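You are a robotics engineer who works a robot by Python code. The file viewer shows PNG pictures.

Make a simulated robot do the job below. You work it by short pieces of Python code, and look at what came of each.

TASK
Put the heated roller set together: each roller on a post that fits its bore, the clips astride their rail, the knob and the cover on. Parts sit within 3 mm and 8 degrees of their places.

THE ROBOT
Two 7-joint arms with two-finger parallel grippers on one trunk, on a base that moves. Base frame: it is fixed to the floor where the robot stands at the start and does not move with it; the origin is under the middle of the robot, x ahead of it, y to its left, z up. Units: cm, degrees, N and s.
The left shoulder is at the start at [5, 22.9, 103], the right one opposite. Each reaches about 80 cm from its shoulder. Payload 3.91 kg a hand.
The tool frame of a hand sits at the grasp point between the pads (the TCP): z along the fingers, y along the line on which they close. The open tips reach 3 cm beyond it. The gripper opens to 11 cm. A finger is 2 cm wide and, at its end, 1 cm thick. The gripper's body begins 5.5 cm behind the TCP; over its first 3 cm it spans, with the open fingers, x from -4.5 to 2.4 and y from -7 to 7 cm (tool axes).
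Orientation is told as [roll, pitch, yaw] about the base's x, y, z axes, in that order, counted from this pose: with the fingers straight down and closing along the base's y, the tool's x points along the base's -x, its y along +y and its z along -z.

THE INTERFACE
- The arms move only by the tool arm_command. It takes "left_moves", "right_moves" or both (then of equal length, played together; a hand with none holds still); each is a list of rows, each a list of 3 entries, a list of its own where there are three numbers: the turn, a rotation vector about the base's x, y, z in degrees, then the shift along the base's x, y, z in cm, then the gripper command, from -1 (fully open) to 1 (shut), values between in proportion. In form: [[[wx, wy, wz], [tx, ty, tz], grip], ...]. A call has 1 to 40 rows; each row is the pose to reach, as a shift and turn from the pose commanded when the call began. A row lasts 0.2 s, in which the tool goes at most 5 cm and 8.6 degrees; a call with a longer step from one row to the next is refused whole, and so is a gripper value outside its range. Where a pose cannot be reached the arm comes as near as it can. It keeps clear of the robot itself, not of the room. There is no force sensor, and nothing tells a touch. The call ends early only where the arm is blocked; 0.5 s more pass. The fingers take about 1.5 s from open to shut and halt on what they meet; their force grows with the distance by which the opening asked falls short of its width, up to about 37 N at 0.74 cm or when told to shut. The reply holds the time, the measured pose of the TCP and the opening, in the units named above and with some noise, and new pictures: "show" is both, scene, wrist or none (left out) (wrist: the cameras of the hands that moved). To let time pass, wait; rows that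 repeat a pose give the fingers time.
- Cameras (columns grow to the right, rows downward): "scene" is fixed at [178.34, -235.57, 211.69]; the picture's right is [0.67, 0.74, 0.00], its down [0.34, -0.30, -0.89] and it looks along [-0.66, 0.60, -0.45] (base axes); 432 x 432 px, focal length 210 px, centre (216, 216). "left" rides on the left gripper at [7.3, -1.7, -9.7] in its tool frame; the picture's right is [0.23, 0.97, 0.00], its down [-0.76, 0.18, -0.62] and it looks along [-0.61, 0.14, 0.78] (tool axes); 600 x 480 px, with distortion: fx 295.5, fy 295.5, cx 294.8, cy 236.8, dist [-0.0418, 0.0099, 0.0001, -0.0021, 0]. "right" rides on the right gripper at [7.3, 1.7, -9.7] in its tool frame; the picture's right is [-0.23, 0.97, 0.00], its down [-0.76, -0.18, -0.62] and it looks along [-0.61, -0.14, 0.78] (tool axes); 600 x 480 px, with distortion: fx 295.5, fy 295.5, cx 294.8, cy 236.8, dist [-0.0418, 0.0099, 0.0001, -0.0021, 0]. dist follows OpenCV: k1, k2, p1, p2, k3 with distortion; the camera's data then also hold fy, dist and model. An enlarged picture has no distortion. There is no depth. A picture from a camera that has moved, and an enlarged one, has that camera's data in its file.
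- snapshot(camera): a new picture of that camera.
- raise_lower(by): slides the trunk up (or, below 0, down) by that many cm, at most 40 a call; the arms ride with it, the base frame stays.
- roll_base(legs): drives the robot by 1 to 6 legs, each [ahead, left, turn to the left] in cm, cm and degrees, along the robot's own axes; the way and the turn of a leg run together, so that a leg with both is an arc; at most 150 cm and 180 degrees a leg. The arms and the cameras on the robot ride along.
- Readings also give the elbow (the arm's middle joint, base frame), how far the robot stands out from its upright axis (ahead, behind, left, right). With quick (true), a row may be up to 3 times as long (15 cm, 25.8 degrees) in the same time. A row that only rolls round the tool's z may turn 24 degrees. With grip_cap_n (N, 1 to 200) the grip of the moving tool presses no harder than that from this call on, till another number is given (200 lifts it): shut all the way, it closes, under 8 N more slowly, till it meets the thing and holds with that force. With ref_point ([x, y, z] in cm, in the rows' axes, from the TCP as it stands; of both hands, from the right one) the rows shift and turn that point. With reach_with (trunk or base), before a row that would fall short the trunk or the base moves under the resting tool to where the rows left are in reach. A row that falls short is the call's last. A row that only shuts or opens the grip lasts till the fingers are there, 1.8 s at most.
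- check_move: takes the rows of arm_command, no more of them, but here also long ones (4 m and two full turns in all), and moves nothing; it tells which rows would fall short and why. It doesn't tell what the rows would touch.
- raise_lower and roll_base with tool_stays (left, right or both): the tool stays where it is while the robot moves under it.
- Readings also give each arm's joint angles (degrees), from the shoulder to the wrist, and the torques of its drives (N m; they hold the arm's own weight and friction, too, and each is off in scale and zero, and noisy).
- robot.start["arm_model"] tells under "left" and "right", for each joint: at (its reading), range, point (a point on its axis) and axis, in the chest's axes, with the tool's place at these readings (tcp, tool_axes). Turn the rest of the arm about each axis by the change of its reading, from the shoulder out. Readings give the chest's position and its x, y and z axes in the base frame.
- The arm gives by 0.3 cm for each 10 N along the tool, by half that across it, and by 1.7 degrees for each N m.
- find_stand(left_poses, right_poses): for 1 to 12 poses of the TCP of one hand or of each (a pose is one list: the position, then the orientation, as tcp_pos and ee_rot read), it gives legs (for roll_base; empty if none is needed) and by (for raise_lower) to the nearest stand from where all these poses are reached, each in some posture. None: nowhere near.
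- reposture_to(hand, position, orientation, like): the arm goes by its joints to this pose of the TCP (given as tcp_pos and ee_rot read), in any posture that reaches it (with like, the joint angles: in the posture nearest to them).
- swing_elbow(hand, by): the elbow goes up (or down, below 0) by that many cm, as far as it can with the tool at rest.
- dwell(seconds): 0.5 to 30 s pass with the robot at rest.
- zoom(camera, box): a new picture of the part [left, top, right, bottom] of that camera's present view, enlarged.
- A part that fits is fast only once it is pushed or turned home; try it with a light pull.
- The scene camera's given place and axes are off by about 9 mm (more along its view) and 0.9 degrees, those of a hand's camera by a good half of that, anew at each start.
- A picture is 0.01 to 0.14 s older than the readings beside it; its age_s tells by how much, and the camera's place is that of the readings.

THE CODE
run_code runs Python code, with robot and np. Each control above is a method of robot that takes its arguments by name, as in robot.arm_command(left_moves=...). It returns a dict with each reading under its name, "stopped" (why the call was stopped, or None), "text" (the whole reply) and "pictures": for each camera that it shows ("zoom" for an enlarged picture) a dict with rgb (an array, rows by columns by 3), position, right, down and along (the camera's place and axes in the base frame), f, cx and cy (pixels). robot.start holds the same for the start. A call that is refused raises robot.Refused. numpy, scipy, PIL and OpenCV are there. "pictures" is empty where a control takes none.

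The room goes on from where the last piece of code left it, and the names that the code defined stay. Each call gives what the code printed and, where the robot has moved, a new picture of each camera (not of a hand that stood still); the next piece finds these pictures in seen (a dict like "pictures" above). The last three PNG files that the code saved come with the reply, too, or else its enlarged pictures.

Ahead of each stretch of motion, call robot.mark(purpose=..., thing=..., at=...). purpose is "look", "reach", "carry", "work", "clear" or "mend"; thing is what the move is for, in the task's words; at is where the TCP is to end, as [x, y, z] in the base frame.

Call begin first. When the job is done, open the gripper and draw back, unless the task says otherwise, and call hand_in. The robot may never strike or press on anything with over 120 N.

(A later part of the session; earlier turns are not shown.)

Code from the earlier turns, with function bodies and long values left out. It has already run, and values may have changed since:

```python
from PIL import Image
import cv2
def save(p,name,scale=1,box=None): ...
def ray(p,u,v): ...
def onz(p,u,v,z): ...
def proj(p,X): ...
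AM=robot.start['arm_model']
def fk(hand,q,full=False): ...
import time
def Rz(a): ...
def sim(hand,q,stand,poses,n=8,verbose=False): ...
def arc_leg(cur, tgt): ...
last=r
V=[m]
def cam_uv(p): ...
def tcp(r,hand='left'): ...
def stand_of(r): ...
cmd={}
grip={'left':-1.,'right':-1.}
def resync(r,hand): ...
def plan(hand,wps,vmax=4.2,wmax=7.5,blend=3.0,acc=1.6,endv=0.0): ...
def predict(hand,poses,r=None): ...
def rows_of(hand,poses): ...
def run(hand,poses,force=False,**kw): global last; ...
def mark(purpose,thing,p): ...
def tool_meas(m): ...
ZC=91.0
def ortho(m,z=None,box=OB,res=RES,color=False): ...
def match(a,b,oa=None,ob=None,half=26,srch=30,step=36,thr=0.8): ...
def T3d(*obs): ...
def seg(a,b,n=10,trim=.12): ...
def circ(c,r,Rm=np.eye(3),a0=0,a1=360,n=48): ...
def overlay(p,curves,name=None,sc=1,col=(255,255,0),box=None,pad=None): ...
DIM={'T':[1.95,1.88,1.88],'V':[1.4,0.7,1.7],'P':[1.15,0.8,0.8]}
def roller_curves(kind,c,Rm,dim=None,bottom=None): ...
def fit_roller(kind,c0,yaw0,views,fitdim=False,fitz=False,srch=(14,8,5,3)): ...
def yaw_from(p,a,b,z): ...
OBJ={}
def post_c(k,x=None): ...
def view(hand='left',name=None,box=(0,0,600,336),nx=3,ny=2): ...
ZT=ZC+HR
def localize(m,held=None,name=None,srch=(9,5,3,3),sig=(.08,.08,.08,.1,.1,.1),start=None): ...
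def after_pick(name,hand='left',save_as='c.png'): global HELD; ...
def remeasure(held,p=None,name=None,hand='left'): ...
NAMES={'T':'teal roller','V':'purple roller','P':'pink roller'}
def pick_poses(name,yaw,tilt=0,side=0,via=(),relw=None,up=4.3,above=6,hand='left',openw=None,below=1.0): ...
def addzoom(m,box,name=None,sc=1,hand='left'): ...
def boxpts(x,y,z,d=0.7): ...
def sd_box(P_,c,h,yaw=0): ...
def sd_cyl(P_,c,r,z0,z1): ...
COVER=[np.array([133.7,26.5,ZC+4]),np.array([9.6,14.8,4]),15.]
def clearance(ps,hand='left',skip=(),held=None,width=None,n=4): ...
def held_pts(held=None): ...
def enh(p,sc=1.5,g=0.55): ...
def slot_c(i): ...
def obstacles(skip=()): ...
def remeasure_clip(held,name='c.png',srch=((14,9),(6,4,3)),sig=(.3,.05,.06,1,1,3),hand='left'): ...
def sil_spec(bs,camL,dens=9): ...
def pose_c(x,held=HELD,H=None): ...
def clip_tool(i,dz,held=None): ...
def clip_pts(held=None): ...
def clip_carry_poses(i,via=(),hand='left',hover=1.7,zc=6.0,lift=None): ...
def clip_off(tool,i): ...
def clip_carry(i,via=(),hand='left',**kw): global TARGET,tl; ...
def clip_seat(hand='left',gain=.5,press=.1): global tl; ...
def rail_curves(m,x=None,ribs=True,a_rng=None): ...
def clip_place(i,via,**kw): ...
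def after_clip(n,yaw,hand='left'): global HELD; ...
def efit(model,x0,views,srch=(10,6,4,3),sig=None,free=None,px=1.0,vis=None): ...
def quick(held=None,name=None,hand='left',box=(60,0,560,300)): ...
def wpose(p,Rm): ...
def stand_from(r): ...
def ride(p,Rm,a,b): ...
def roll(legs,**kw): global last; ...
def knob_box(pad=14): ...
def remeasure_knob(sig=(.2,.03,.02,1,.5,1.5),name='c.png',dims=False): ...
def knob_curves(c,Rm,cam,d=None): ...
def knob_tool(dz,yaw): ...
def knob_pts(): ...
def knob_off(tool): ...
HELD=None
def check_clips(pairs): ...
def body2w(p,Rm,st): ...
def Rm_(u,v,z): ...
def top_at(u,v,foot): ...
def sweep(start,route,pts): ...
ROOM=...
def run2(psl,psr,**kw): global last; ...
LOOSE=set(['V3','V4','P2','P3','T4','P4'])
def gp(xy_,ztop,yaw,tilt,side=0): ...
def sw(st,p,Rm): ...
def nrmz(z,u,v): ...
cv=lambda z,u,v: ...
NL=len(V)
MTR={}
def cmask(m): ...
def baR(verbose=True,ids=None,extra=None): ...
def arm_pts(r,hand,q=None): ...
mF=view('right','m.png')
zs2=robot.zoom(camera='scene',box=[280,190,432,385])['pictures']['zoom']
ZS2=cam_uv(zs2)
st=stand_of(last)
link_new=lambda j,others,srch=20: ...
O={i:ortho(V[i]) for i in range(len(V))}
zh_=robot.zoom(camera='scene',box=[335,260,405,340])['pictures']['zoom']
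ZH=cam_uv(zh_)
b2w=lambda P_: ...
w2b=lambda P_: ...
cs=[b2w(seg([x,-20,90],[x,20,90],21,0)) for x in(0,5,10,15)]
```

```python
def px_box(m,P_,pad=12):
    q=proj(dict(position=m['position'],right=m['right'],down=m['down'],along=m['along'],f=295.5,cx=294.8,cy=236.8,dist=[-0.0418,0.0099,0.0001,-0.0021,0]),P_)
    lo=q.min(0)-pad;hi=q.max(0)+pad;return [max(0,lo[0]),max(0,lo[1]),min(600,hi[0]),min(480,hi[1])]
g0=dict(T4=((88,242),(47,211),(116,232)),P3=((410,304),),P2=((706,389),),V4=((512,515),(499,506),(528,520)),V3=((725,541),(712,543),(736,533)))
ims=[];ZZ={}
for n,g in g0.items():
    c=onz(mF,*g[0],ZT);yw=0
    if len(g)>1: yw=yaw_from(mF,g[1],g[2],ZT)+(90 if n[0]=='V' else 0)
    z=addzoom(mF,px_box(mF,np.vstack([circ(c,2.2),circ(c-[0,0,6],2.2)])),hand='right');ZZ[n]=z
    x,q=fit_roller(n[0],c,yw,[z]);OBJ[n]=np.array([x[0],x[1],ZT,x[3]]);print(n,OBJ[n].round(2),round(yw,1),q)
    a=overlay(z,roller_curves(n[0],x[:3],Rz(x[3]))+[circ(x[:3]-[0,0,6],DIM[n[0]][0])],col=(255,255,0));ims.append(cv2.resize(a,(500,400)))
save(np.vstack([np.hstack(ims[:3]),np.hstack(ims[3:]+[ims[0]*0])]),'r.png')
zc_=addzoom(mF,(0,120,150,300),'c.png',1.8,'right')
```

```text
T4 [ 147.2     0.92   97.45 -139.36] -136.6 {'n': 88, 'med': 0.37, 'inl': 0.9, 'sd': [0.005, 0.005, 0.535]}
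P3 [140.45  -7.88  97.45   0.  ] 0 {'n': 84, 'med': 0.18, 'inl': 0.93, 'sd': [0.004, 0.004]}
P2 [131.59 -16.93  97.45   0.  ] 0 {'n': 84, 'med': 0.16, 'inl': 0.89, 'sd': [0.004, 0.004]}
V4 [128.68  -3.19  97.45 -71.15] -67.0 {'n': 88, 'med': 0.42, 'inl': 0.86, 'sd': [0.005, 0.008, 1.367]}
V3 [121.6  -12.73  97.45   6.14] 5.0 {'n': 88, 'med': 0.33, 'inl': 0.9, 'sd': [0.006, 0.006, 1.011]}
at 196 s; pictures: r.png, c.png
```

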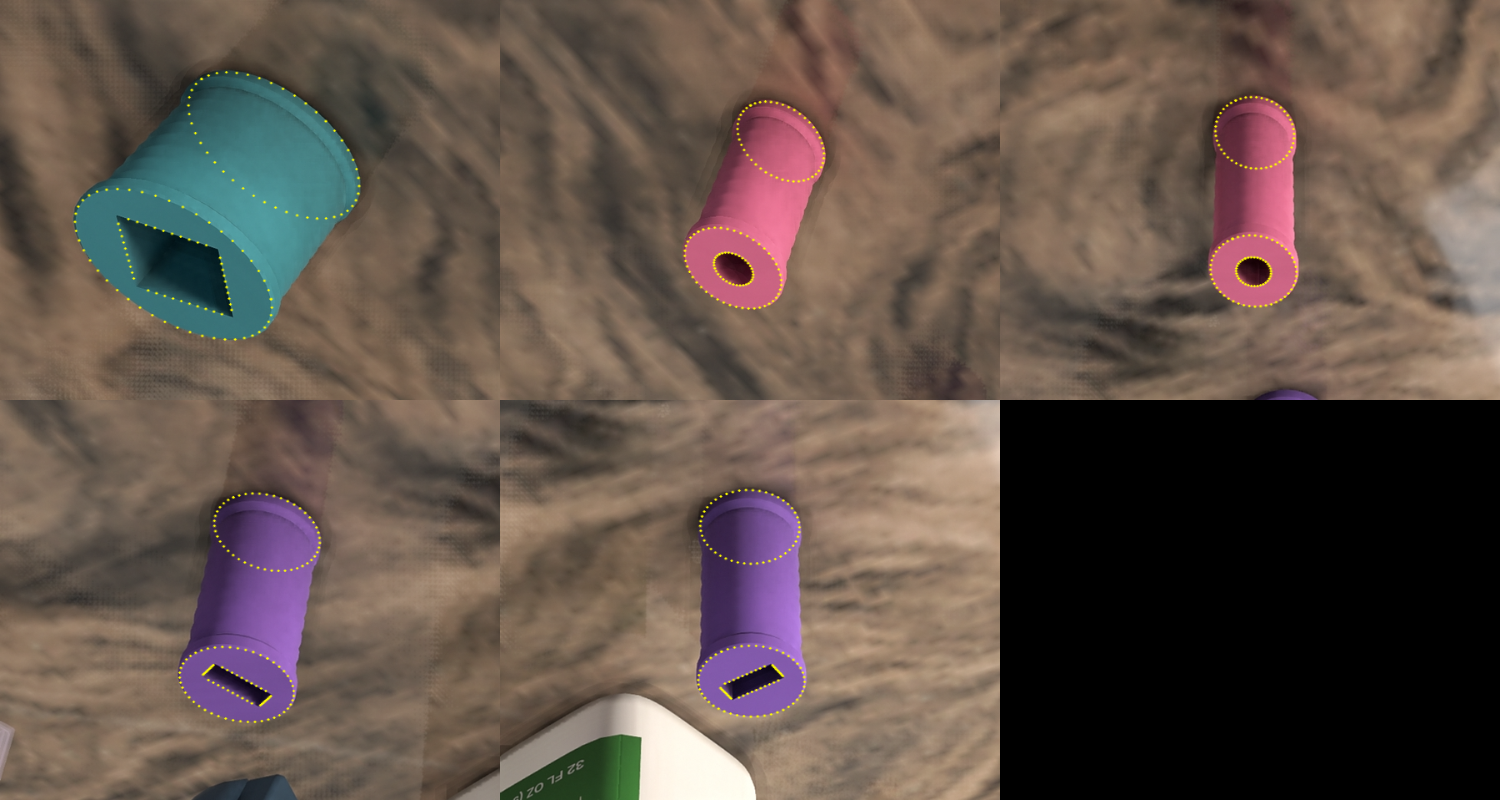

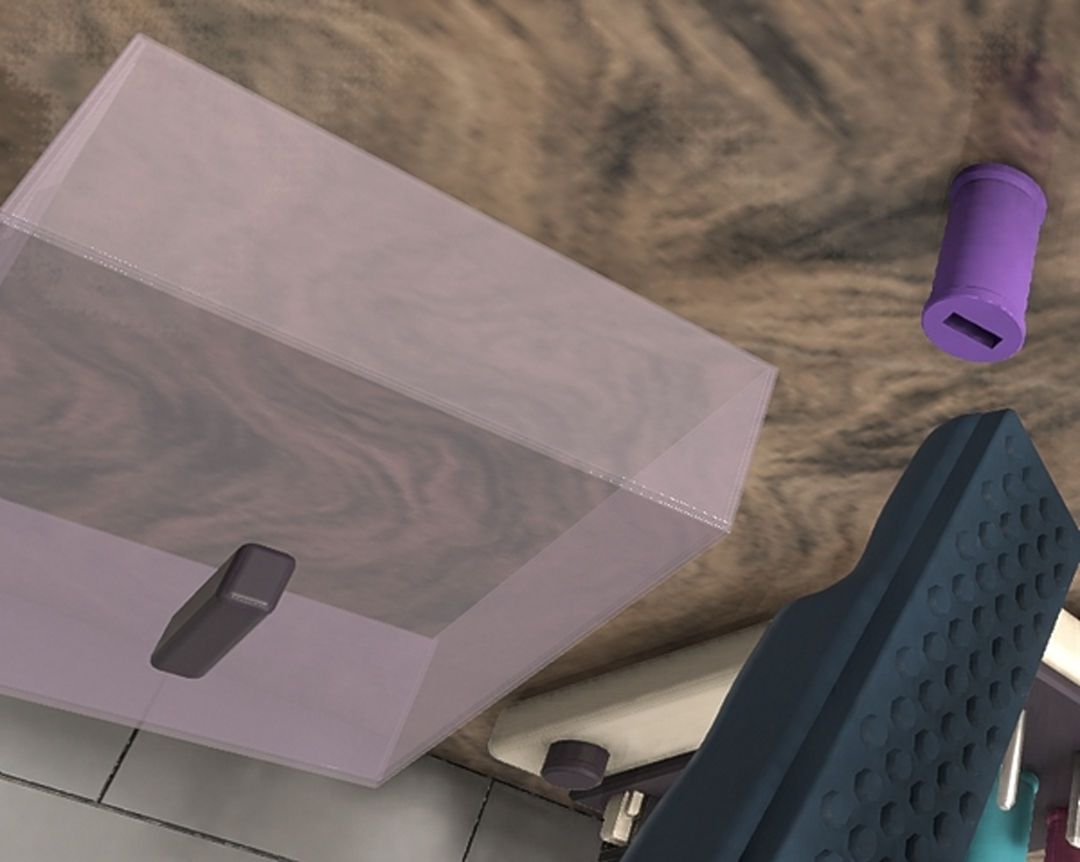

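```python
f_=lambda px:((px[0]+.5)/1.8-.5,(px[1]+.5)/1.8-.5)
A_,B_,C_=[onz(zc_,*f_(px),ZC) for px in[(140,32),(779,371),(437,638)]];print(A_.round(2),B_.round(2),C_.round(2),np.linalg.norm(A_-B_),np.linalg.norm(C_-B_),np.degrees(np.arctan2(*(A_-B_)[1::-1])),np.degrees(np.arctan2(*(C_-B_)[1::-1])))
for z in(98.5,99,99.5,100):
    print(z,[onz(zc_,*f_(px),z)[:2].round(2) for px in[(0,217),(731,532),(378,787)]])
for z in(100,101,102,103): print('handle',z,[onz(zc_,*f_(px),z)[:2].round(2) for px in[(228,598),(270,608),(150,662),(197,680)]])
print('handle foot',[onz(zc_,*f_(px),99.5)[:2].round(2) for px in[(245,542),(296,555)]])
print('bottle foot',[onz(mF,*px,ZC)[:2].round(1) for px in[(606,578),(666,548),(725,580)]])
print(sd_box(np.array([A_,B_,C_]),*COVER))
```

```text
[143.69  14.15  91.45] [125.44   9.58  91.45] [118.41  37.7   91.45] 18.81054124478749 28.987114395693244 14.052984573481702 104.03575101263556
98.5 [array([143.5 ,  14.77]), array([125.11,  10.06]), array([117.61,  38.99])]
99 [array([143.65,  14.03]), array([125.57,   9.4 ]), array([118.2 ,  37.84])]
99.5 [array([143.79,  13.3 ]), array([126.03,   8.75]), array([118.79,  36.7 ])]
100 [array([143.94,  12.57]), array([126.49,   8.09]), array([119.38,  35.55])]
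handle 100 [array([131.23,  25.47]), array([130.22,  24.97]), array([129.84,  32.05]), array([128.31,  32.07])]
handle 101 [array([131.98,  23.54]), array([131.  ,  23.05]), array([130.65,  29.88]), array([129.17,  29.91])]
handle 102 [array([132.73,  21.61]), array([131.79,  21.14]), array([131.45,  27.71]), array([130.03,  27.74])]
handle 103 [array([133.49,  19.68]), array([132.58,  19.23]), array([132.25,  25.54]), array([130.89,  25.57])]
handle foot [array([132.67,  22.55]), array([131.48,  21.94])]
bottle foot [array([116.,  -0.]), array([116.9,  -5.7]), array([111.8,  -7.7])]
[0.         2.75545181 2.26764142]
at 196 s; pictures: none, as the robot has not moved
```

```python
COVER=[np.array([131.05,25.93,95.2]),np.array([9.45,14.95,3.75]),14.05]
_ob2=obstacles
def obstacles(skip=()):
    ob=_ob2(skip)
    if 'cover' in ob: ob['handle']=lambda P_:sd_box(P_,np.array([131.05,25.93,100]),np.array([.8,3.5,1.2]),14.05)
    ob['knob']=lambda P_:sd_cyl(P_,(111.4,35.7),1.4,94.9,97.3)
    return ob
def simv(q,st,poses,lab=''):
    rg=np.array(AM['right']['range']);C=np.array([st[0],st[1],st[3]]);Rb=Rz(st[2])
    for nm,(p,Rm) in poses:
        q,o=sim('right',q,st,[(p,Rm)]);el=Rb@fk('right',q,True)[2][3]+C
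        print('%-9s'%nm,np.round(q).astype(int),'err %.1f mg %3.0f'%(o[0,0],o[0,3]),'sw %.1f'%sw(st,p,Rm),'elbow',el.round(0),'zmin %.0f vmax %.0f'%(o[0,2],o[0,1]))
    return q
def job(n,yp,k,yk,tl_,via=()):
    return [(n+' up',gp(OBJ[n],ZT+6,yp,tl_)),(n,gp(OBJ[n],ZT,yp,tl_)),(n+' lift',gp(OBJ[n],ZT+7,yp,tl_))]+[('via',gp(v[:2],109,v[2],tl_)) for v in via]+[(str(k)+'^',gp(post_c(k),109,yk,tl_)),(str(k),gp(post_c(k),101.7,yk,tl_)),(str(k)+'^',gp(post_c(k),107,yk,tl_))]
qR=np.array(last['right_joint angles'],float)
A1=(171,-44,195,127.6);B1=(170,-28,200,127.6)
q=simv(qR,A1,job('P3',175,(3,1),158,25,[(128,6,165)])+[('via',gp((128,6),107,165,25))]+job('T4',170,(3,3),158,25)[:3]+[('T4 away',gp((128,8),109,165,25))])
print('B')
q=simv(q,B1,job('T4',170,(3,3),155,25)[3:]+job('P4',160,(2,3),152,25)+[('via',gp((126,6),107,165,25))]+job('V4',180,(2,1),160,23,[(124,7,170)])+[('via',gp((126,6),107,165,25))]+job('P2',150,(3,4),147,25,[(126,2,150)])+[('via',gp((127,4),107,140,22))]+job('V3',76,(3,2),160,20,[(128,-6,110),(125,8,150)]))
```

```text
P3 up     [ -41   25   62  142 -120   99 -171] err 4.0 mg   0 sw 19.2 elbow [173.  -5. 106.] zmin 104 vmax 5
P3        [ -52   21   49  142 -133   80 -169] err 1.1 mg   1 sw 21.9 elbow [178.  -6. 109.] zmin 108 vmax -5
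P3 lift   [ -45   29   64  142 -115   97 -168] err 2.6 mg   2 sw 18.9 elbow [173.  -3. 108.] zmin 108 vmax -3
via       [ -36   52   64  116 -119   96 -163] err 0.0 mg   6 sw 35.8 elbow [163.   4. 113.] zmin 109 vmax 4
(3, 1)^   [ -57  113   28   47  -63   52 -172] err 0.0 mg   0 sw 57.5 elbow [142.   1. 133.] zmin 114 vmax 7
(3, 1)    [ -66  115   21   49  -52   39 -172] err 0.5 mg   0 sw 58.0 elbow [140.   0. 131.] zmin 131 vmax 1
(3, 1)^   [ -62  112   31   47  -63   50 -172] err 0.0 mg   0 sw 57.5 elbow [141.   1. 132.] zmin 132 vmax 1
via       [ -36   50   61  116 -122   94 -164] err 0.0 mg   8 sw 35.9 elbow [164.   3. 112.] zmin 112 vmax 6
T4 up     [ -64   15   76  144 -115   84 -172] err 1.6 mg   0 sw 23.8 elbow [183.  -7. 114.] zmin 109 vmax 2
T4        [ -64   14   62  140 -127   74 -172] err 2.0 mg   0 sw 26.0 elbow [183.  -8. 114.] zmin 114 vmax -7
T4 lift   [ -64   16   78  144 -113   85 -172] err 1.6 mg   0 sw 23.5 elbow [183.  -6. 114.] zmin 114 vmax -6
T4 away   [ -54   56   72  112 -112   85 -162] err 0.0 mg   4 sw 37.3 elbow [165.   6. 118.] zmin 114 vmax 6
B
(3, 3)^   [ -53   94   49   67  -98   64 -152] err 0.0 mg  13 sw 53.0 elbow [143.  20. 129.] zmin 119 vmax 22
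(3, 3)    [ -63   97   42   65  -91   50 -150] err 0.0 mg   3 sw 53.5 elbow [142.  19. 129.] zmin 129 vmax 19
(3, 3)^   [ -55   94   46   67  -96   60 -151] err 0.0 mg   7 sw 53.0 elbow [143.  19. 129.] zmin 129 vmax 19
P4 up     [ -62    7   84  139 -117   88 -168] err 3.2 mg   4 sw 27.3 elbow [181.   7. 113.] zmin 113 vmax 22
P4        [ -62    5   70  135 -129   77 -168] err 3.5 mg   4 sw 29.2 elbow [181.   5. 113.] zmin 113 vmax 6
P4 lift   [ -62    8   86  139 -115   90 -168] err 3.1 mg   4 sw 27.0 elbow [181.   7. 113.] zmin 113 vmax 7
(2, 3)^   [ -63  111   40   46  -75   56 -157] err 0.0 mg   3 sw 57.7 elbow [137.  15. 132.] zmin 113 vmax 22
(2, 3)    [ -64  124   -2   47  -28   34 -169] err 1.0 mg   2 sw 58.2 elbow [133.  10. 134.] zmin 132 vmax 13
(2, 3)^   [ -57  125   -4   46  -29   41 -170] err 0.0 mg   2 sw 57.7 elbow [134.  10. 136.] zmin 135 vmax 10
via       [   1  139  -43  137 -121   24  -83] err 0.0 mg   0 sw 25.9 elbow [149.  12. 150.] zmin 139 vmax 12
V4 up     [ -11  130  -26  143 -131   34  -80] err 0.6 mg   1 sw 22.0 elbow [144.  13. 146.] zmin 146 vmax 14
V4        [ -21  113  -23  141 -147   46  -76] err 0.0 mg   2 sw 24.3 elbow [142.  17. 138.] zmin 138 vmax 17
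V4 lift   [ -11  135  -27  144 -130   30  -78] err 0.6 mg   0 sw 21.7 elbow [144.  11. 148.] zmin 142 vmax 15
via       [  -4  147  -42  131  -91   12 -114] err 0.0 mg   0 sw 28.9 elbow [148.   8. 153.] zmin 150 vmax 9
(2, 1)^   [ -46  125    6   66  -57   44 -151] err 0.0 mg   4 sw 53.4 elbow [135.  11. 139.] zmin 139 vmax 12
(2, 1)    [ -58  125    9   63  -56   35 -150] err 0.0 mg   8 sw 54.0 elbow [133.  10. 135.] zmin 135 vmax 10
(2, 1)^   [ -49  125    7   65  -57   41 -151] err 0.0 mg  13 sw 53.5 elbow [135.  10. 138.] zmin 137 vmax 10
via       [   0  139  -43  137 -122   23  -82] err 0.0 mg   3 sw 25.9 elbow [149.  11. 150.] zmin 140 vmax 12
P2 up     [ -54  147   36  143 -110   70  -25] err 1.9 mg   0 sw 23.3 elbow [131.  -1. 142.] zmin 139 vmax 15
P2        [ -62  147   30  140 -122   65  -21] err 1.2 mg   0 sw 25.5 elbow [129.  -1. 138.] zmin 138 vmax -1
P2 lift   [ -52  147   36  143 -108   69  -26] err 0.0 mg   0 sw 23.0 elbow [131.  -1. 143.] zmin 141 vmax -1
via       [  15  118  -31  140 -110   63  -80] err 0.9 mg   1 sw 24.5 elbow [150.  19. 141.] zmin 137 vmax 19
(3, 4)^   [  34   76  -12   54 -122   78 -159] err 0.0 mg   9 sw 56.1 elbow [141.  18. 122.] zmin 122 vmax 20
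(3, 4)    [  26   72  -11   52 -121   68 -158] err 0.0 mg  14 sw 56.7 elbow [142.  17. 120.] zmin 120 vmax 18
(3, 4)^   [  31   75  -12   54 -121   75 -159] err 0.0 mg  13 sw 56.2 elbow [142.  18. 121.] zmin 121 vmax 18
via       [ -24   61   33  138 -128  112  -99] err 0.0 mg   3 sw 25.6 elbow [152.  19. 114.] zmin 114 vmax 20
V3 up     [  67   53  -70  107 -105  114   -6] err 0.0 mg   0 sw 39.7 elbow [132.   8. 120.] zmin 115 vmax 19
V3        [  61   52  -74  103 -111  107   -7] err 0.0 mg   4 sw 41.0 elbow [132.   8. 118.] zmin 118 vmax 8
V3 lift   [  73   55  -77  107 -101  112   -5] err 0.0 mg   3 sw 39.6 elbow [131.   8. 122.] zmin 119 vmax 8
via       [  76   75  -75  134 -102  111  -34] err 0.0 mg   3 sw 27.4 elbow [138.  16. 126.] zmin 123 vmax 16
via       [  75  110  -78  131 -107   79 -106] err 0.0 mg   8 sw 29.1 elbow [155.  23. 130.] zmin 127 vmax 23
(3, 2)^   [  76   84  -74   72 -101   74 -152] err 0.0 mg  20 sw 51.8 elbow [142.  19. 127.] zmin 127 vmax 23
(3, 2)    [  69   83  -79   70  -99   62 -150] err 0.0 mg  21 sw 52.3 elbow [142.  19. 126.] zmin 126 vmax 19
(3, 2)^   [  74   84  -76   72 -101   71 -151] err 0.0 mg  21 sw 51.8 elbow [142.  19. 127.] zmin 126 vmax 19
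at 196 s; pictures: none, as the robot has not moved
```

```python
def on_by(p,px,y):
    o,d=ray(p,px[0]/1.4,px[1]/1.4);ob_=w2b(o)[0];db=d@Rz(st[2]);return (ob_+db*(y-ob_[1])/db[1]).round(1)
print('hip',on_by(ZH,(98,332),21),'rim top',on_by(ZH,(85,265),21),'rim back',on_by(ZH,(163,360),21),'rim front',on_by(ZH,(45,290),21))
for y in(10,13,16): print(y,'piston L',on_by(ZH,(113,450),y),'R',on_by(ZH,(280,371),-y),on_by(ZH,(315,370),-y))
print('plate',[on_by(ZH,px,y) for px,y in[((95,205),13),((237,300),13),((402,225),-13)]])
print('max reach',np.linalg.norm(np.diff(fk('right',[0,0,0,2,0,0,0],True)[2][[1,5]],axis=0)))
def evalseq(q,st_,poses):
    q,o=sim('right',q,st_,poses);return q,o[:,0].max(),o[:,3].min(),o[:,2].min(),o[:,1].max()
B1=(170.5,-27.5,200,127.6)
q_post=np.array([74,84,-76,72,-101,71,-151.])
t0=time.time()
for n,k,vias in[('P3',(3,1),[(127,5)]),('P2',(3,4),[(126,4)]),('P4',(2,3),[])]:
    out=[]
    for tl_ in(15,25):
        for yp in(10,30,50,70,90,110,130,160,190,220):
            yk=155
            ps=[gp((124,8),107,(yk*2+yp)/3,tl_)]+[p for _,p in job(n,yp,k,yk,tl_,[(*v,(yk*2+yp)/3) for v in vias])]
            q,e,mg,zm_,vm=evalseq(q_post,B1,ps);out.append((tl_,yp,round(e,1),round(mg)))
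    print(n,k,out,round(time.time()-t0))
```

```text
hip [-3.6 21.  90.3] rim top [-0.4 21.  95.8] rim back [-9.3 21.  93.1] rim front [ 2.1 21.  89.8]
10 piston L [-3.1 10.  68. ] R [ -4.8 -10.   72.4] [ -7.4 -10.   75.6]
13 piston L [-4.6 13.  71.2] R [ -3.5 -13.   69.7] [ -6.2 -13.   72.9]
16 piston L [-6.  16.  74.5] R [ -2.3 -16.   66.9] [ -5.  -16.   70.2]
plate [array([ 5. , 13. , 95.1]), array([-9. , 13. , 96.9]), array([ -7.3, -13. ,  94.4])]
max reach 61.052737112776896
P3 (3, 1) [(15, 10, np.float64(0.0), 1), (15, 30, np.float64(0.0), 0), (15, 50, np.float64(1.2), 0), (15, 70, np.float64(1.4), 0), (15, 90, np.float64(2.3), 0), (15, 110, np.float64(3.8), 0), (15, 130, np.float64(4.5), 0), (15, 160, np.float64(5.4), 1), (15, 190, np.float64(5.7), 0), (15, 220, np.float64(4.8), 0), (25, 10, np.float64(0.0), 2), (25, 30, np.float64(0.0), 2), (25, 50, np.float64(0.0), 2), (25, 70, np.float64(0.0), 0), (25, 90, np.float64(1.5), 0), (25, 110, np.float64(3.4), 0), (25, 130, np.float64(4.6), 0), (25, 160, np.float64(6.7), 0), (25, 190, np.float64(7.7), 0), (25, 220, np.float64(5.6), 0)] 5
P2 (3, 4) [(15, 10, np.float64(1.0), 0), (15, 30, np.float64(1.0), 0), (15, 50, np.float64(0.9), 0), (15, 70, np.float64(0.9), 1), (15, 90, np.float64(0.8), 0), (15, 110, np.float64(0.8), 0), (15, 130, np.float64(0.8), 2), (15, 160, np.float64(0.8), 2), (15, 190, np.float64(0.7), 0), (15, 220, np.float64(0.7), 1), (25, 10, np.float64(0.0), 0), (25, 30, np.float64(0.0), 0), (25, 50, np.float64(0.0), 0), (25, 70, np.float64(0.0), 1), (25, 90, np.float64(0.0), 0), (25, 110, np.float64(0.0), 0), (25, 130, np.float64(0.0), 0), (25, 160, np.float64(1.1), 0), (25, 190, np.float64(2.1), 0), (25, 220, np.float64(1.7), 0)] 8
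P4 (2, 3) [(15, 10, np.float64(0.8), 3), (15, 30, np.float64(0.9), 1), (15, 50, np.float64(0.6), 0), (15, 70, np.float64(0.8), 0), (15, 90, np.float64(2.6), 0), (15, 110, np.float64(3.2), 0), (15, 130, np.float64(2.9), 0), (15, 160, np.float64(3.0), 0), (15, 190, np.float64(2.9), 0), (15, 220, np.float64(2.7), 0), (25, 10, np.float64(0.0), 11), (25, 30, np.float64(0.0), 11), (25, 50, np.float64(0.0), 7), (25, 70, np.float64(0.0), 3), (25, 90, np.float64(0.1), 0), (25, 110, np.float64(2.0), 0), (25, 130, np.float64(1.6), 0), (25, 160, np.float64(2.6), 0), (25, 190, np.float64(1.1), 0), (25, 220, np.float64(1.3), 0)] 11
at 196 s; pictures: none, as the robot has not moved
```

```python
S0=stand_of(last)
B1=(171,-24,197,127.6);print('shoulder',Rz(B1[2])@[5,-22.9,0]+[B1[0],B1[1],0])
q=simv(qR,S0,job('T4',120,(3,3),160,20)[:3]+[('away',gp((130,12),111,150,20))])
# base moves under the resting tool
for f in(.25,.5,.75,1): q=simv(q,tuple(np.array(S0)*(1-f)+np.array(B1)*f),[('walk',gp((130,12),111,150,20))])
V_=lambda u,v,y,t:[('via',gp((u,v),107,y,t))]
q=simv(q,B1,job('T4',120,(3,3),169,20)[3:]+V_(124,12,120,22)+job('P4',50,(2,3),152,25,[(126,20,100)])+V_(125,8,110,25)+job('P3',40,(3,1),160,22,[(127,4,90)])+V_(125,6,120,22)+job('P2',90,(3,4),150,22,[(126,4,115)])+V_(125,6,120,20)+job('V3',76,(2,1),160,18,[(126,-6,95),(124,8,130)])+V_(120,8,160,12)+job('V4',140,(3,2),120,10,[(124,7,135)]))
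```

```text
shoulder [159.52316418  -3.56247961   0.        ]
T4 up     [ 128   87 -141  123 -115   78  -89] err 0.0 mg   6 sw 32.4 elbow [178.   6. 128.] zmin 128 vmax 6
T4        [ 120   81 -146  120 -122   66  -82] err 0.0 mg   1 sw 33.9 elbow [175.   6. 129.] zmin 129 vmax 6
T4 lift   [ 131   87 -141  124 -114   80  -90] err 0.0 mg   3 sw 32.3 elbow [178.   6. 128.] zmin 128 vmax 6
away      [ 119   60 -132   71  -80   61 -153] err 0.0 mg   7 sw 52.0 elbow [165.   3. 135.] zmin 129 vmax 6
walk      [ 133   76 -137   93  -94   69 -138] err 0.0 mg  10 sw 45.0 elbow [166.  11. 132.] zmin 132 vmax 11
walk      [ 142   93 -136  110 -106   84 -129] err 0.0 mg   9 sw 38.4 elbow [165.  17. 126.] zmin 126 vmax 17
walk      [ 144  107 -130  124 -112   98 -122] err 0.0 mg  14 sw 32.1 elbow [162.  22. 121.] zmin 121 vmax 22
walk      [ 142  116 -124  137 -114  108 -114] err 0.0 mg   7 sw 26.3 elbow [157.  26. 117.] zmin 117 vmax 26
(3, 3)^   [ 128   72 -145   62  -76   60 -168] err 0.0 mg   1 sw 54.4 elbow [142.  22. 133.] zmin 118 vmax 26
(3, 3)    [ 115   71 -145   60  -70   48 -169] err 0.0 mg   2 sw 54.8 elbow [141.  21. 131.] zmin 131 vmax 21
(3, 3)^   [ 125   72 -145   62  -75   57 -168] err 0.0 mg   2 sw 54.4 elbow [142.  22. 132.] zmin 132 vmax 22
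via       [ 143   94 -145  123 -115   96  -74] err 0.0 mg   0 sw 32.8 elbow [150.  26. 126.] zmin 126 vmax 26
P4 up     [ 108  136 -113  139 -118  115  -31] err 0.0 mg   0 sw 25.2 elbow [172.  24. 121.] zmin 120 vmax 27
P4        [ 108  135 -126  134 -127  105  -28] err 0.0 mg   5 sw 27.3 elbow [171.  24. 120.] zmin 120 vmax 24
P4 lift   [ 101  134 -108  139 -114  112  -29] err 0.0 mg   3 sw 25.0 elbow [171.  25. 123.] zmin 121 vmax 25
via       [ 105   99 -104  117 -115  102  -68] err 0.0 mg   3 sw 35.3 elbow [153.  27. 126.] zmin 123 vmax 27
(2, 3)^   [  97   66 -104   48  -95   64 -150] err 0.0 mg  18 sw 57.3 elbow [138.  18. 129.] zmin 127 vmax 26
(2, 3)    [  87   64 -105   45  -91   54 -149] err 0.0 mg  23 sw 57.8 elbow [137.  18. 126.] zmin 126 vmax 18
(2, 3)^   [  94   65 -105   48  -94   61 -149] err 0.0 mg  23 sw 57.4 elbow [138.  18. 128.] zmin 127 vmax 18
via       [ 102   83 -108  125 -112  100  -52] err 0.0 mg  15 sw 31.8 elbow [145.  24. 128.] zmin 128 vmax 24
P3 up     [  92   61 -106  134  -82   94   50] err 0.0 mg  10 sw 27.4 elbow [136.  17. 128.] zmin 128 vmax 23
P3        [  85   59 -111  130  -92   87   49] err 0.0 mg  11 sw 29.2 elbow [135.  16. 125.] zmin 125 vmax 16
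P3 lift   [  94   61 -105  135  -80   95   50] err 0.0 mg   9 sw 27.2 elbow [136.  17. 128.] zmin 127 vmax 17
via       [ 102   76 -104  123  -99  106  -27] err 0.0 mg   8 sw 32.5 elbow [142.  22. 129.] zmin 128 vmax 22
(3, 1)^   [ 101   74 -104   81 -102   71 -133] err 0.0 mg  10 sw 48.9 elbow [141.  21. 129.] zmin 129 vmax 23
(3, 1)    [  93   73 -108   79 -103   60 -130] err 0.0 mg  39 sw 49.5 elbow [140.  21. 128.] zmin 128 vmax 21
(3, 1)^   [  99   74 -105   81 -103   68 -132] err 0.0 mg  40 sw 49.0 elbow [141.  21. 129.] zmin 128 vmax 21
via       [ 101   84 -106  127 -111   96  -60] err 0.0 mg  17 sw 30.8 elbow [145.  24. 128.] zmin 128 vmax 24
P2 up     [  91   36 -102  116  -92  101    8] err 0.0 mg  14 sw 35.5 elbow [130.   5. 128.] zmin 128 vmax 23
P2        [  85   34 -106  113  -99   96    8] err 0.0 mg  16 sw 37.0 elbow [130.   4. 125.] zmin 125 vmax 4
P2 lift   [  92   36 -101  117  -90  102    8] err 0.0 mg  13 sw 35.4 elbow [130.   5. 128.] zmin 126 vmax 5
via       [ 103   80 -104  128 -106  102  -51] err 0.0 mg  12 sw 30.2 elbow [144.  23. 129.] zmin 129 vmax 23
(3, 4)^   [ 100   76 -104   54  -95   67 -153] err 0.0 mg  16 sw 56.2 elbow [142.  22. 129.] zmin 128 vmax 25
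(3, 4)    [  90   74 -107   52  -89   56 -153] err 0.0 mg  19 sw 56.6 elbow [141.  21. 127.] zmin 127 vmax 22
(3, 4)^   [  97   76 -105   54  -93   64 -153] err 0.0 mg  19 sw 56.2 elbow [142.  22. 128.] zmin 128 vmax 22
via       [ 102   84 -106  126 -109   95  -61] err 0.0 mg  18 sw 31.2 elbow [146.  24. 128.] zmin 128 vmax 25
V3 up     [  93   43 -103   99  -91   97   -4] err 0.0 mg  18 sw 42.7 elbow [131.   8. 128.] zmin 128 vmax 23
V3        [  87   42 -106   96  -96   90   -3] err 0.0 mg  21 sw 43.9 elbow [131.   8. 126.] zmin 126 vmax 8
V3 lift   [  94   43 -102   99  -90   98   -4] err 0.0 mg  17 sw 42.6 elbow [131.   8. 129.] zmin 127 vmax 8
via       [ 101   60 -102  120  -92  102  -19] err 0.0 mg  13 sw 34.1 elbow [136.  16. 130.] zmin 129 vmax 16
via       [ 104   89 -103  124 -107   94  -79] err 0.0 mg  14 sw 32.0 elbow [148.  25. 128.] zmin 128 vmax 25
(2, 1)^   [  97   60 -103   56  -94   72 -146] err 0.0 mg  24 sw 55.6 elbow [136.  16. 129.] zmin 128 vmax 25
(2, 1)    [  89   59 -104   54  -92   63 -145] err 0.0 mg  27 sw 56.1 elbow [135.  16. 127.] zmin 127 vmax 16
(2, 1)^   [  95   60 -103   56  -93   69 -145] err 0.0 mg  27 sw 55.7 elbow [136.  16. 129.] zmin 128 vmax 16
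via       [ 102   88 -104  113 -101   82 -117] err 0.0 mg  31 sw 36.8 elbow [148.  25. 128.] zmin 128 vmax 25
V4 up     [  97   76 -108  132 -105   85  -66] err 0.0 mg  12 sw 28.5 elbow [142.  22. 128.] zmin 128 vmax 25
V4        [  90   74 -113  129 -114   77  -63] err 0.0 mg  13 sw 30.0 elbow [141.  21. 127.] zmin 127 vmax 22
V4 lift   [  99   77 -107  132 -104   86  -66] err 0.0 mg  12 sw 28.3 elbow [142.  22. 128.] zmin 128 vmax 22
via       [ 105   89 -103  120  -99   92  -87] err 0.0 mg  14 sw 33.9 elbow [148.  25. 128.] zmin 128 vmax 25
(3, 2)^   [  99   65 -104   55  -93   84 -112] err 0.0 mg  24 sw 55.9 elbow [137.  18. 130.] zmin 128 vmax 25
(3, 2)    [  90   64 -105   54  -90   74 -111] err 0.0 mg  36 sw 56.2 elbow [137.  18. 127.] zmin 127 vmax 18
(3, 2)^   [  97   65 -104   55  -92   81 -112] err 0.0 mg  34 sw 55.9 elbow [137.  18. 129.] zmin 128 vmax 18
at 196 s; pictures: none, as the robot has not moved
```

```python
H='right'
tt=np.radians(np.arange(0,360,10));se=lambda a,b,z,x0=0:np.stack([x0+a*np.sign(np.cos(tt))*np.abs(np.cos(tt))**.7,b*np.sign(np.sin(tt))*np.abs(np.sin(tt))**.7,0*tt+z],1)
BODY=np.vstack([se(10,17,z,-.5) for z in(80,84,88,91,94,97)]+[boxpts((-11,4),(-22,22),(82,97),2),boxpts((-11,14),(-22,22),(0,80),4)]+[se(14,18,z) for z in(108,115,125,135)])
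B1=(171,-24,197,127.6)
Wd=sweep(S0[:3],[B1[:3]],BODY);print({k:round(float(f(Wd).min()),1) for k,f in ROOM.items() if f(Wd).min()<30})
resync(last,H);print(cmd[H][0],grip)
ywT=162-((0-OBJ['T4'][3])%90);print(ywT)
ps,pg,Rg=pick_poses('T4',ywT,15,hand=H,above=5.5)
print(len(ps),predict(H,ps));print(clearance(ps[:-1],H,skip=('T4',)),clearance(ps[:-1],H))
r=robot.check_move(right_moves=rows_of(H,ps));print(r['text'])
```

```text
[  4.5 -24.9  26.9] 
{'counter': 5.2, 'cabinet': 24.2, 'side table': 0.8}
[142.47774238 -25.13806181 120.89024397] {'left': np.float64(0.4), 'right': np.float64(-1.0)}
112.64067150124836
14 {'err': np.float64(0.01), 'elbow_v': np.float64(6.0), 'elbow_z': np.float64(129.3), 'margin': array([35., 64.,  3., 11., 51., 35., 69.]), 'q': array([ 119.7,   79.4, -144.4,  116.3, -113. ,   66.9,  -80. ]), 'n': 14}
[((3.78, 12), ('fingers', 'counter')), ((5.5, 12), ('fingers', 'P3')), ((5.91, 12), ('body', 'P3')), ((9.07, 12), ('camera', 'P3'))] [((0.8, 12), ('fingers', 'T4')), ((3.78, 12), ('fingers', 'counter')), ((5.5, 12), ('fingers', 'P3')), ((5.91, 12), ('body', 'P3'))]
every row is in reach
at 196 s; pictures: scene
```

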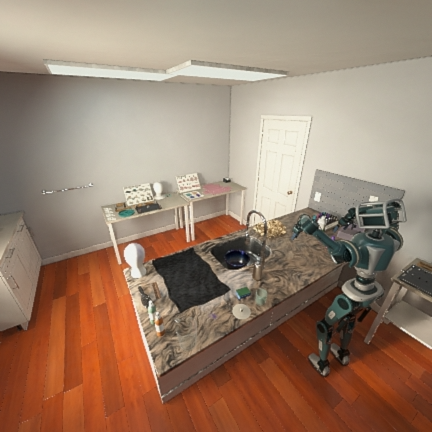

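```python
mark('reach',NAMES['T'],pg);r=run(H,ps,grip_cap_n=20)
LOOSE.discard('T4');after_pick('T4',H);save(V[-1],'m.png')
j=V[-1]['id'];O[j]=ortho(V[j]);_=link_new(j,range(j));baR()
```

```text
t 200.5 rows 14 tcp [147.39   0.49  98.41] dp [-0.01  0.04  0.03] dw [-0.  -0.  -0.1] grip 3.66 q [108.3, 81.7, -130.9, 116.6, -114.1, 70.1, -81.3] elbow [175.   6. 128.] stopped None
expected [-0.17   0.044  1.082]
held [-0.231  0.005  0.998 -0.011 -0.05   0.433] {'med': 0.2, 'inl': 0.96}
top in room [147.22   0.97  97.54] lean [-0.12  0.42]
4 55 14 [-0.165  0.124] [0.01  0.048]
53 55 38 [-0.145  0.103] [0.015 0.04 ]
54 55 122 [-0.259  0.099] [0.035 0.024]
HE t [ 7.663  1.435 -9.735] rot [-0.14 -0.38 -0.33] sd [0.022 0.02  0.023 0.059 0.061 0.058]
finger res [ 0.5 -0.6  0.7  0.5 -0.4 -0.6 -0.4  0.3] match rms [0.41 0.11 0.62 0.53 0.29 0.38 0.43 0.26 0.33]
pose corr [[-0.15 -0.02  0.09  0.01  0.   -0.01]
 [ 0.16 -0.13  0.04 -0.01  0.01  0.  ]]
at 201 s; pictures: scene, right, c.png, m.png
```

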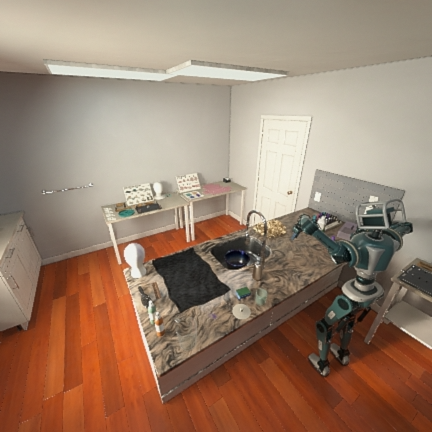

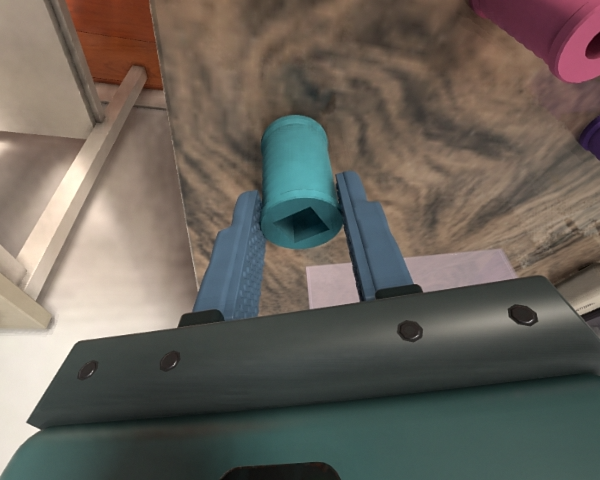

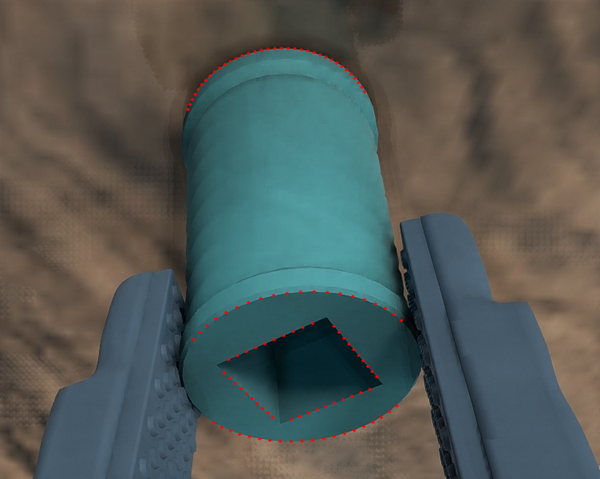

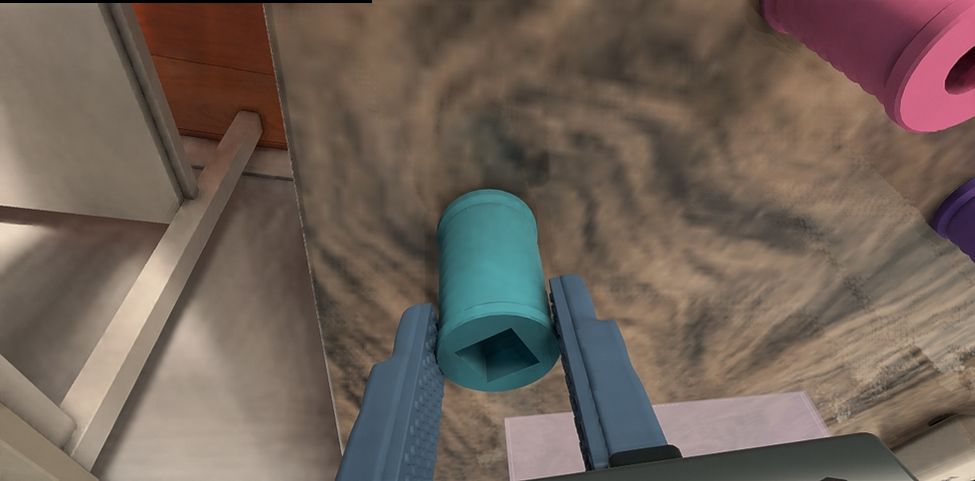

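```python
remeasure(HELD,hand=H)
zt_=addzoom(V[-1],(0,0,220,350),hand=H);Image.fromarray(enh(zt_,1.6,.7)).save('z.png');print(zt_['rgb'].shape)
sr=cam_uv(seen['right']);m=V[-1]
for k in('position','right','down','along'): sr[k]=m[k]
print('edge',[onz(sr,*px,ZC)[:2].round(2) for px in[(152,5),(175,170),(200,290)]],'leg',onz(sr,146,68,0).round(1))
print('corner',T3d((sr,50,330),(ZH,460/1.4,150/1.4)),[onz(sr,50,330,z).round(1) for z in(82,85,88)])
ROOM['side table']=lambda P:sd_box(P,(222,22,43.5),(40,27.5,43.5))
for route in([(171,-40,191),B1[:3]],[(171.5,-43,197),B1[:3]],[(172,-41,185),B1[:3]]):
    Wd=sweep(S0[:3],route,BODY);print({k:round(float(f(Wd).min()),1) for k,f in ROOM.items() if f(Wd).min()<20})
```

```text
held [-0.22  -0.006  0.988  0.073 -0.163  0.409] {'med': 0.21, 'inl': 0.96}
(479, 600, 3)
edge [array([154.1 ,  -4.86]), array([154.32,   3.68]), array([154.01,  19.92])] leg [185.   41.9   0. ]
corner (array([174.01024947,  18.96333986,  83.33213634]), array([13.192, 13.192])) [array([189.4,  60.4,  82. ]), array([184.5,  51.6,  85. ]), array([179.5,  42.9,  88. ])]
[ 6.  -8.5 20.9] [ -3.9 -15.5   6. ] 
{'counter': 5.2, 'side table': 5.0}
[ 5.2 -5.8 26.9] [ -5.1 -18.3   0. ] 
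{'counter': 5.2, 'side table': 5.0}
[ 5.3 -7.2 14.9] [ -2.3 -16.9  12. ] 
{'counter': 5.2, 'side table': 4.3}
at 201 s; pictures: z.png
```

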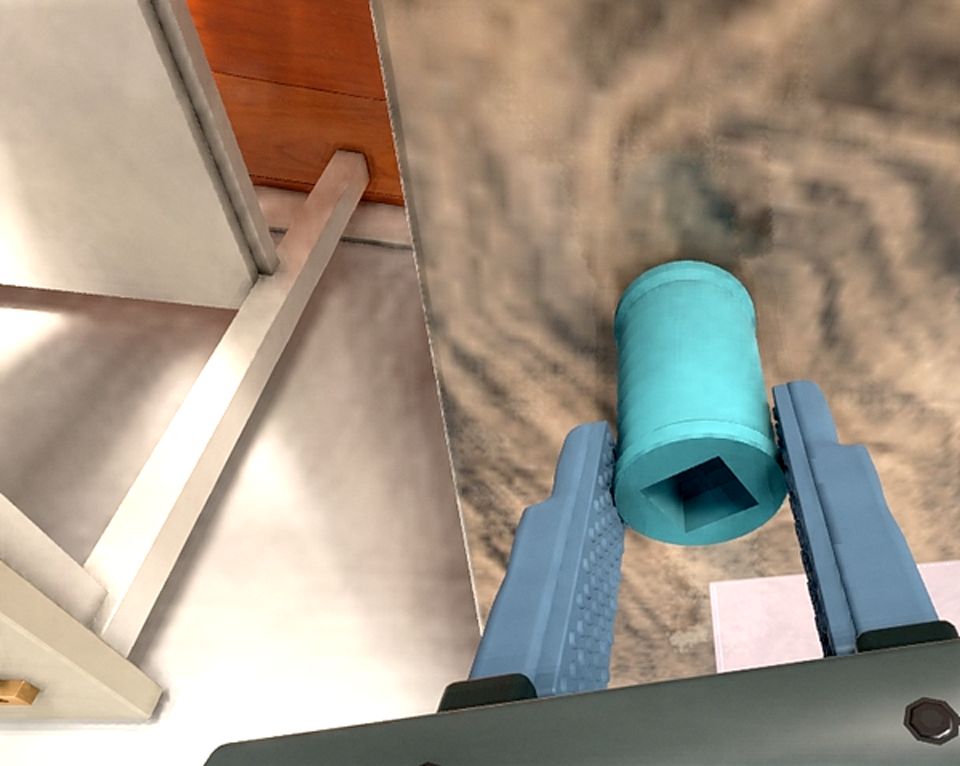

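```python
S0=stand_of(last);p0,R0=cmd[H]
Ra=Rz(22)@R0;pa=np.array([145.5,17.,114.5])
ps=plan(H,[(p0+[0,0,6],R0),(np.array([147,5,111.]),Rz(6)@R0),(pa,Ra)],blend=3)
print(len(ps),predict(H,ps),clearance(ps,H,held=held_pts(HELD),width=3.7,skip=('counter',)))
route=[(171,-40,191),B1[:3]];c_=S0[:3];path=[]
for tg in route:
    for f in np.linspace(0,1,8)[1:]:
        s_=tuple(np.array(c_)*(1-f)+np.array(tg)*f)+(S0[3],);path.append((*ride(pa,Ra,S0,s_),1.))
    c_=tg
print([p[0].round(0).tolist() for p in path[6::7]]);keep=cmd[H];cmd[H]=(pa,Ra);print(clearance(path,H,held=held_pts(HELD),width=3.7));cmd[H]=keep
```

```text
9 {'err': np.float64(0.01), 'elbow_v': np.float64(6.3), 'elbow_z': np.float64(127.7), 'margin': array([45., 57., 17., 25., 51., 26., 27.]), 'q': array([ 125.3,   86.6, -117.5,   86.5,  -97. ,   85.5, -145.2]), 'n': 9} [((6.23, 0), ('fingers', 'P3')), ((6.47, 0), ('body', 'P3')), ((6.96, 5), ('held', 'cover')), ((8.09, 0), ('held', 'P3'))]
[[118.0, 10.0, 114.0], [113.0, 20.0, 114.0]]
[((5.19, 6), ('fingers', 'bottle')), ((6.43, 6), ('body', 'bottle')), ((7.14, 6), ('held', 'bottle')), ((8.42, 13), ('held', (3, 2)))]
at 201 s; pictures: none, as the robot has not moved
```

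```python
pa=np.array([146,19.,116.5])
ps=plan(H,[(p0+[0,0,6],R0),(np.array([147,5,112.]),Rz(6)@R0),(pa,Ra)],blend=3)
mark('carry',NAMES['T'],post_c((3,3))+[0,0,102.6]);run(H,ps)
legs=[];c_=stand_of(last)[:3]
for tg in [(171.3,-40,190),(171,-24.5,196.5)]: legs.append(arc_leg(c_,tg));c_=tg
print(np.round(legs,1));r=roll(legs);print(r.get('cut short'),tcp(r,H)[0].round(1),r['right_grip_width'])
st=stand_of(last);print({k:round(float(f(BODY@Rz(st[2]).T+[st[0],st[1],0]).min()),1) for k,f in ROOM.items() if k in('counter','side table')})
```

```text
t 202.9 rows 10 tcp [145.89  18.92 116.56] dp [-0.11 -0.08  0.06] dw [ 0.2  0.1 -0.1] grip 3.66 q [119.7, 85.8, -108.3, 81.5, -97.4, 88.4, -149.8] elbow [177.   6. 129.] stopped None
[[  5.7  -8.2  19.9]
 [ -3.3 -15.2   6.5]]
stand [ 171.52  -27.34 -165.6   127.32] dt 6.8 stopped stopped in leg 2: the robot was blocked (the scanner: something stands in the base's way); the commanded pose is now the measured one out [47.1, 29.5, 51.7, 65.9] [('left', array([0.06, 0.35, 0.18])), ('right', array([-0.03,  0.08, -0.01]))]
None [115.6  21.3 116.5] 3.66
{'counter': 6.0, 'side table': 4.6}
at 210 s; pictures: scene, right, left
```

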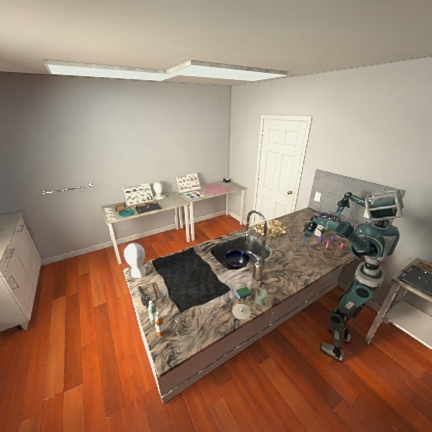

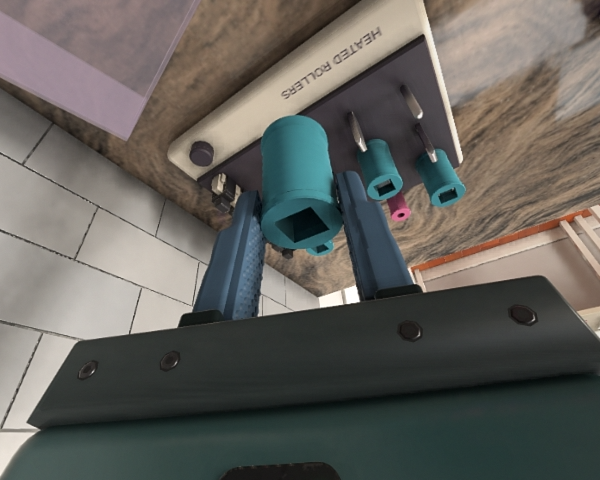

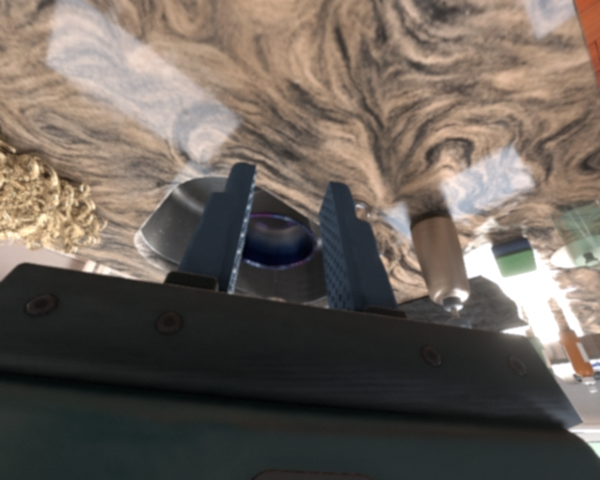

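```python
print(last['text'][-400:])
for h in('left','right'): resync(last,h)
grip[H]=1.0;print(grip,cmd[H][0])
m=view(H);j=m['id'];O[j]=ortho(m);_=link_new(j,range(j));baR();remeasure(HELD,hand=H)
tl=localize(m,HELD,'m.png',start=m['tool'],sig=(.15,.15,.15,.1,.1,.1));print(tl[0]-cmd[H][0],tl[0]-tool_meas(m)[0])
```

```text
151.36, -5.15, 129.17]
trunk travel left (down, up): [-49.4, 0.9]
robot x, y, heading: [163.63, -57.97, -176.4]
stands out: [47.1, 29.5, 51.7, 65.9]
chest position: [163.67, -58.14, 127.32]
chest axes: [[-0.9977, -0.068, 0.0], [0.068, -0.9977, 0.0], [0.0, 0.0, 1.0]]
stopped in leg 2: the robot was blocked (the scanner: something stands in the base's way); the commanded pose is now the measured one
{'left': np.float64(0.4), 'right': 1.0} [115.63009032  21.20527816 116.48355885]
0 56 132 [-0.154 -0.126] [0.021 0.024]
1 56 72 [-0.134 -0.117] [0.023 0.023]
2 56 81 [-0.149 -0.128] [0.013 0.018]
4 56 14 [-0.082 -0.083] [0.026 0.025]
5 56 5 [-0.048 -0.063] [0.005 0.008]
6 56 7 [-0.077 -0.071] [0.017 0.022]
9 56 35 [-0.115 -0.063] [0.02  0.018]
10 56 39 [-0.118 -0.135] [0.031 0.021]
11 56 37 [-0.12  -0.139] [0.031 0.021]
12 56 29 [-0.122 -0.122] [0.037 0.016]
13 56 12 [-0.01  -0.131] [0.023 0.008]
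17 56 16 [-0.126 -0.067] [0.017 0.009]
25 56 60 [-0.145 -0.025] [0.02  0.013]
26 56 15 [-0.11  -0.125] [0.036 0.009]
27 56 10 [-0.116 -0.121] [0.035 0.008]
29 56 93 [-0.072 -0.075] [0.112 0.053]
35 56 128 [-0.093 -0.145] [0.046 0.035]
44 56 7 [-0.036  0.017] [0.005 0.004]
47 56 67 [-0.195  0.044] [0.013 0.014]
48 56 33 [-0.13  -0.101] [0.026 0.028]
49 56 36 [-0.169 -0.112] [0.017 0.015]
50 56 9 [-0.039 -0.076] [0.009 0.009]
51 56 9 [-0.062 -0.053] [0.01  0.008]
52 56 9 [-0.154 -0.043] [0.022 0.015]
53 56 19 [-0.097 -0.131] [0.014 0.011]
HE t [ 7.678  1.434 -9.742] rot [-0.13 -0.41 -0.35] sd [0.02  0.017 0.021 0.047 0.05  0.047]
finger res [ 0.8 -0.7  0.9  0.3 -0.5 -0.3 -0.6  0.4] match rms [0.42 0.12 0.62 0.53 0.29 0.39 0.42 0.26 0.33 0.09 0.11 0.13 0.2  0.33
 0.15 0.19 0.17 0.19 0.2  0.59 0.15 0.18 0.27 0.33 0.29 0.18 0.83 0.38
 0.21 0.21 0.31 0.26 0.67 0.15]
pose corr [[-0.16 -0.03  0.09  0.   -0.01 -0.02]
 [ 0.15 -0.12  0.03 -0.03  0.02 -0.01]
 [ 0.09 -0.    0.01  0.05  0.01  0.03]]
held [-0.218 -0.004  0.981  0.016 -0.112  0.412] {'med': 0.19, 'inl': 0.97}
loc [-0.083  0.039 -0.09   0.027 -0.023 -0.124] {'n': 227, 'med': 0.24, 'inl': 0.86, 'sd': [0.027, 0.023, 0.031, 0.054, 0.075, 0.036]}
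[ 0.01596026  0.06017694 -0.08308721] [ 0.01212731  0.03752349 -0.08236978]
at 210 s; pictures: m.png
```

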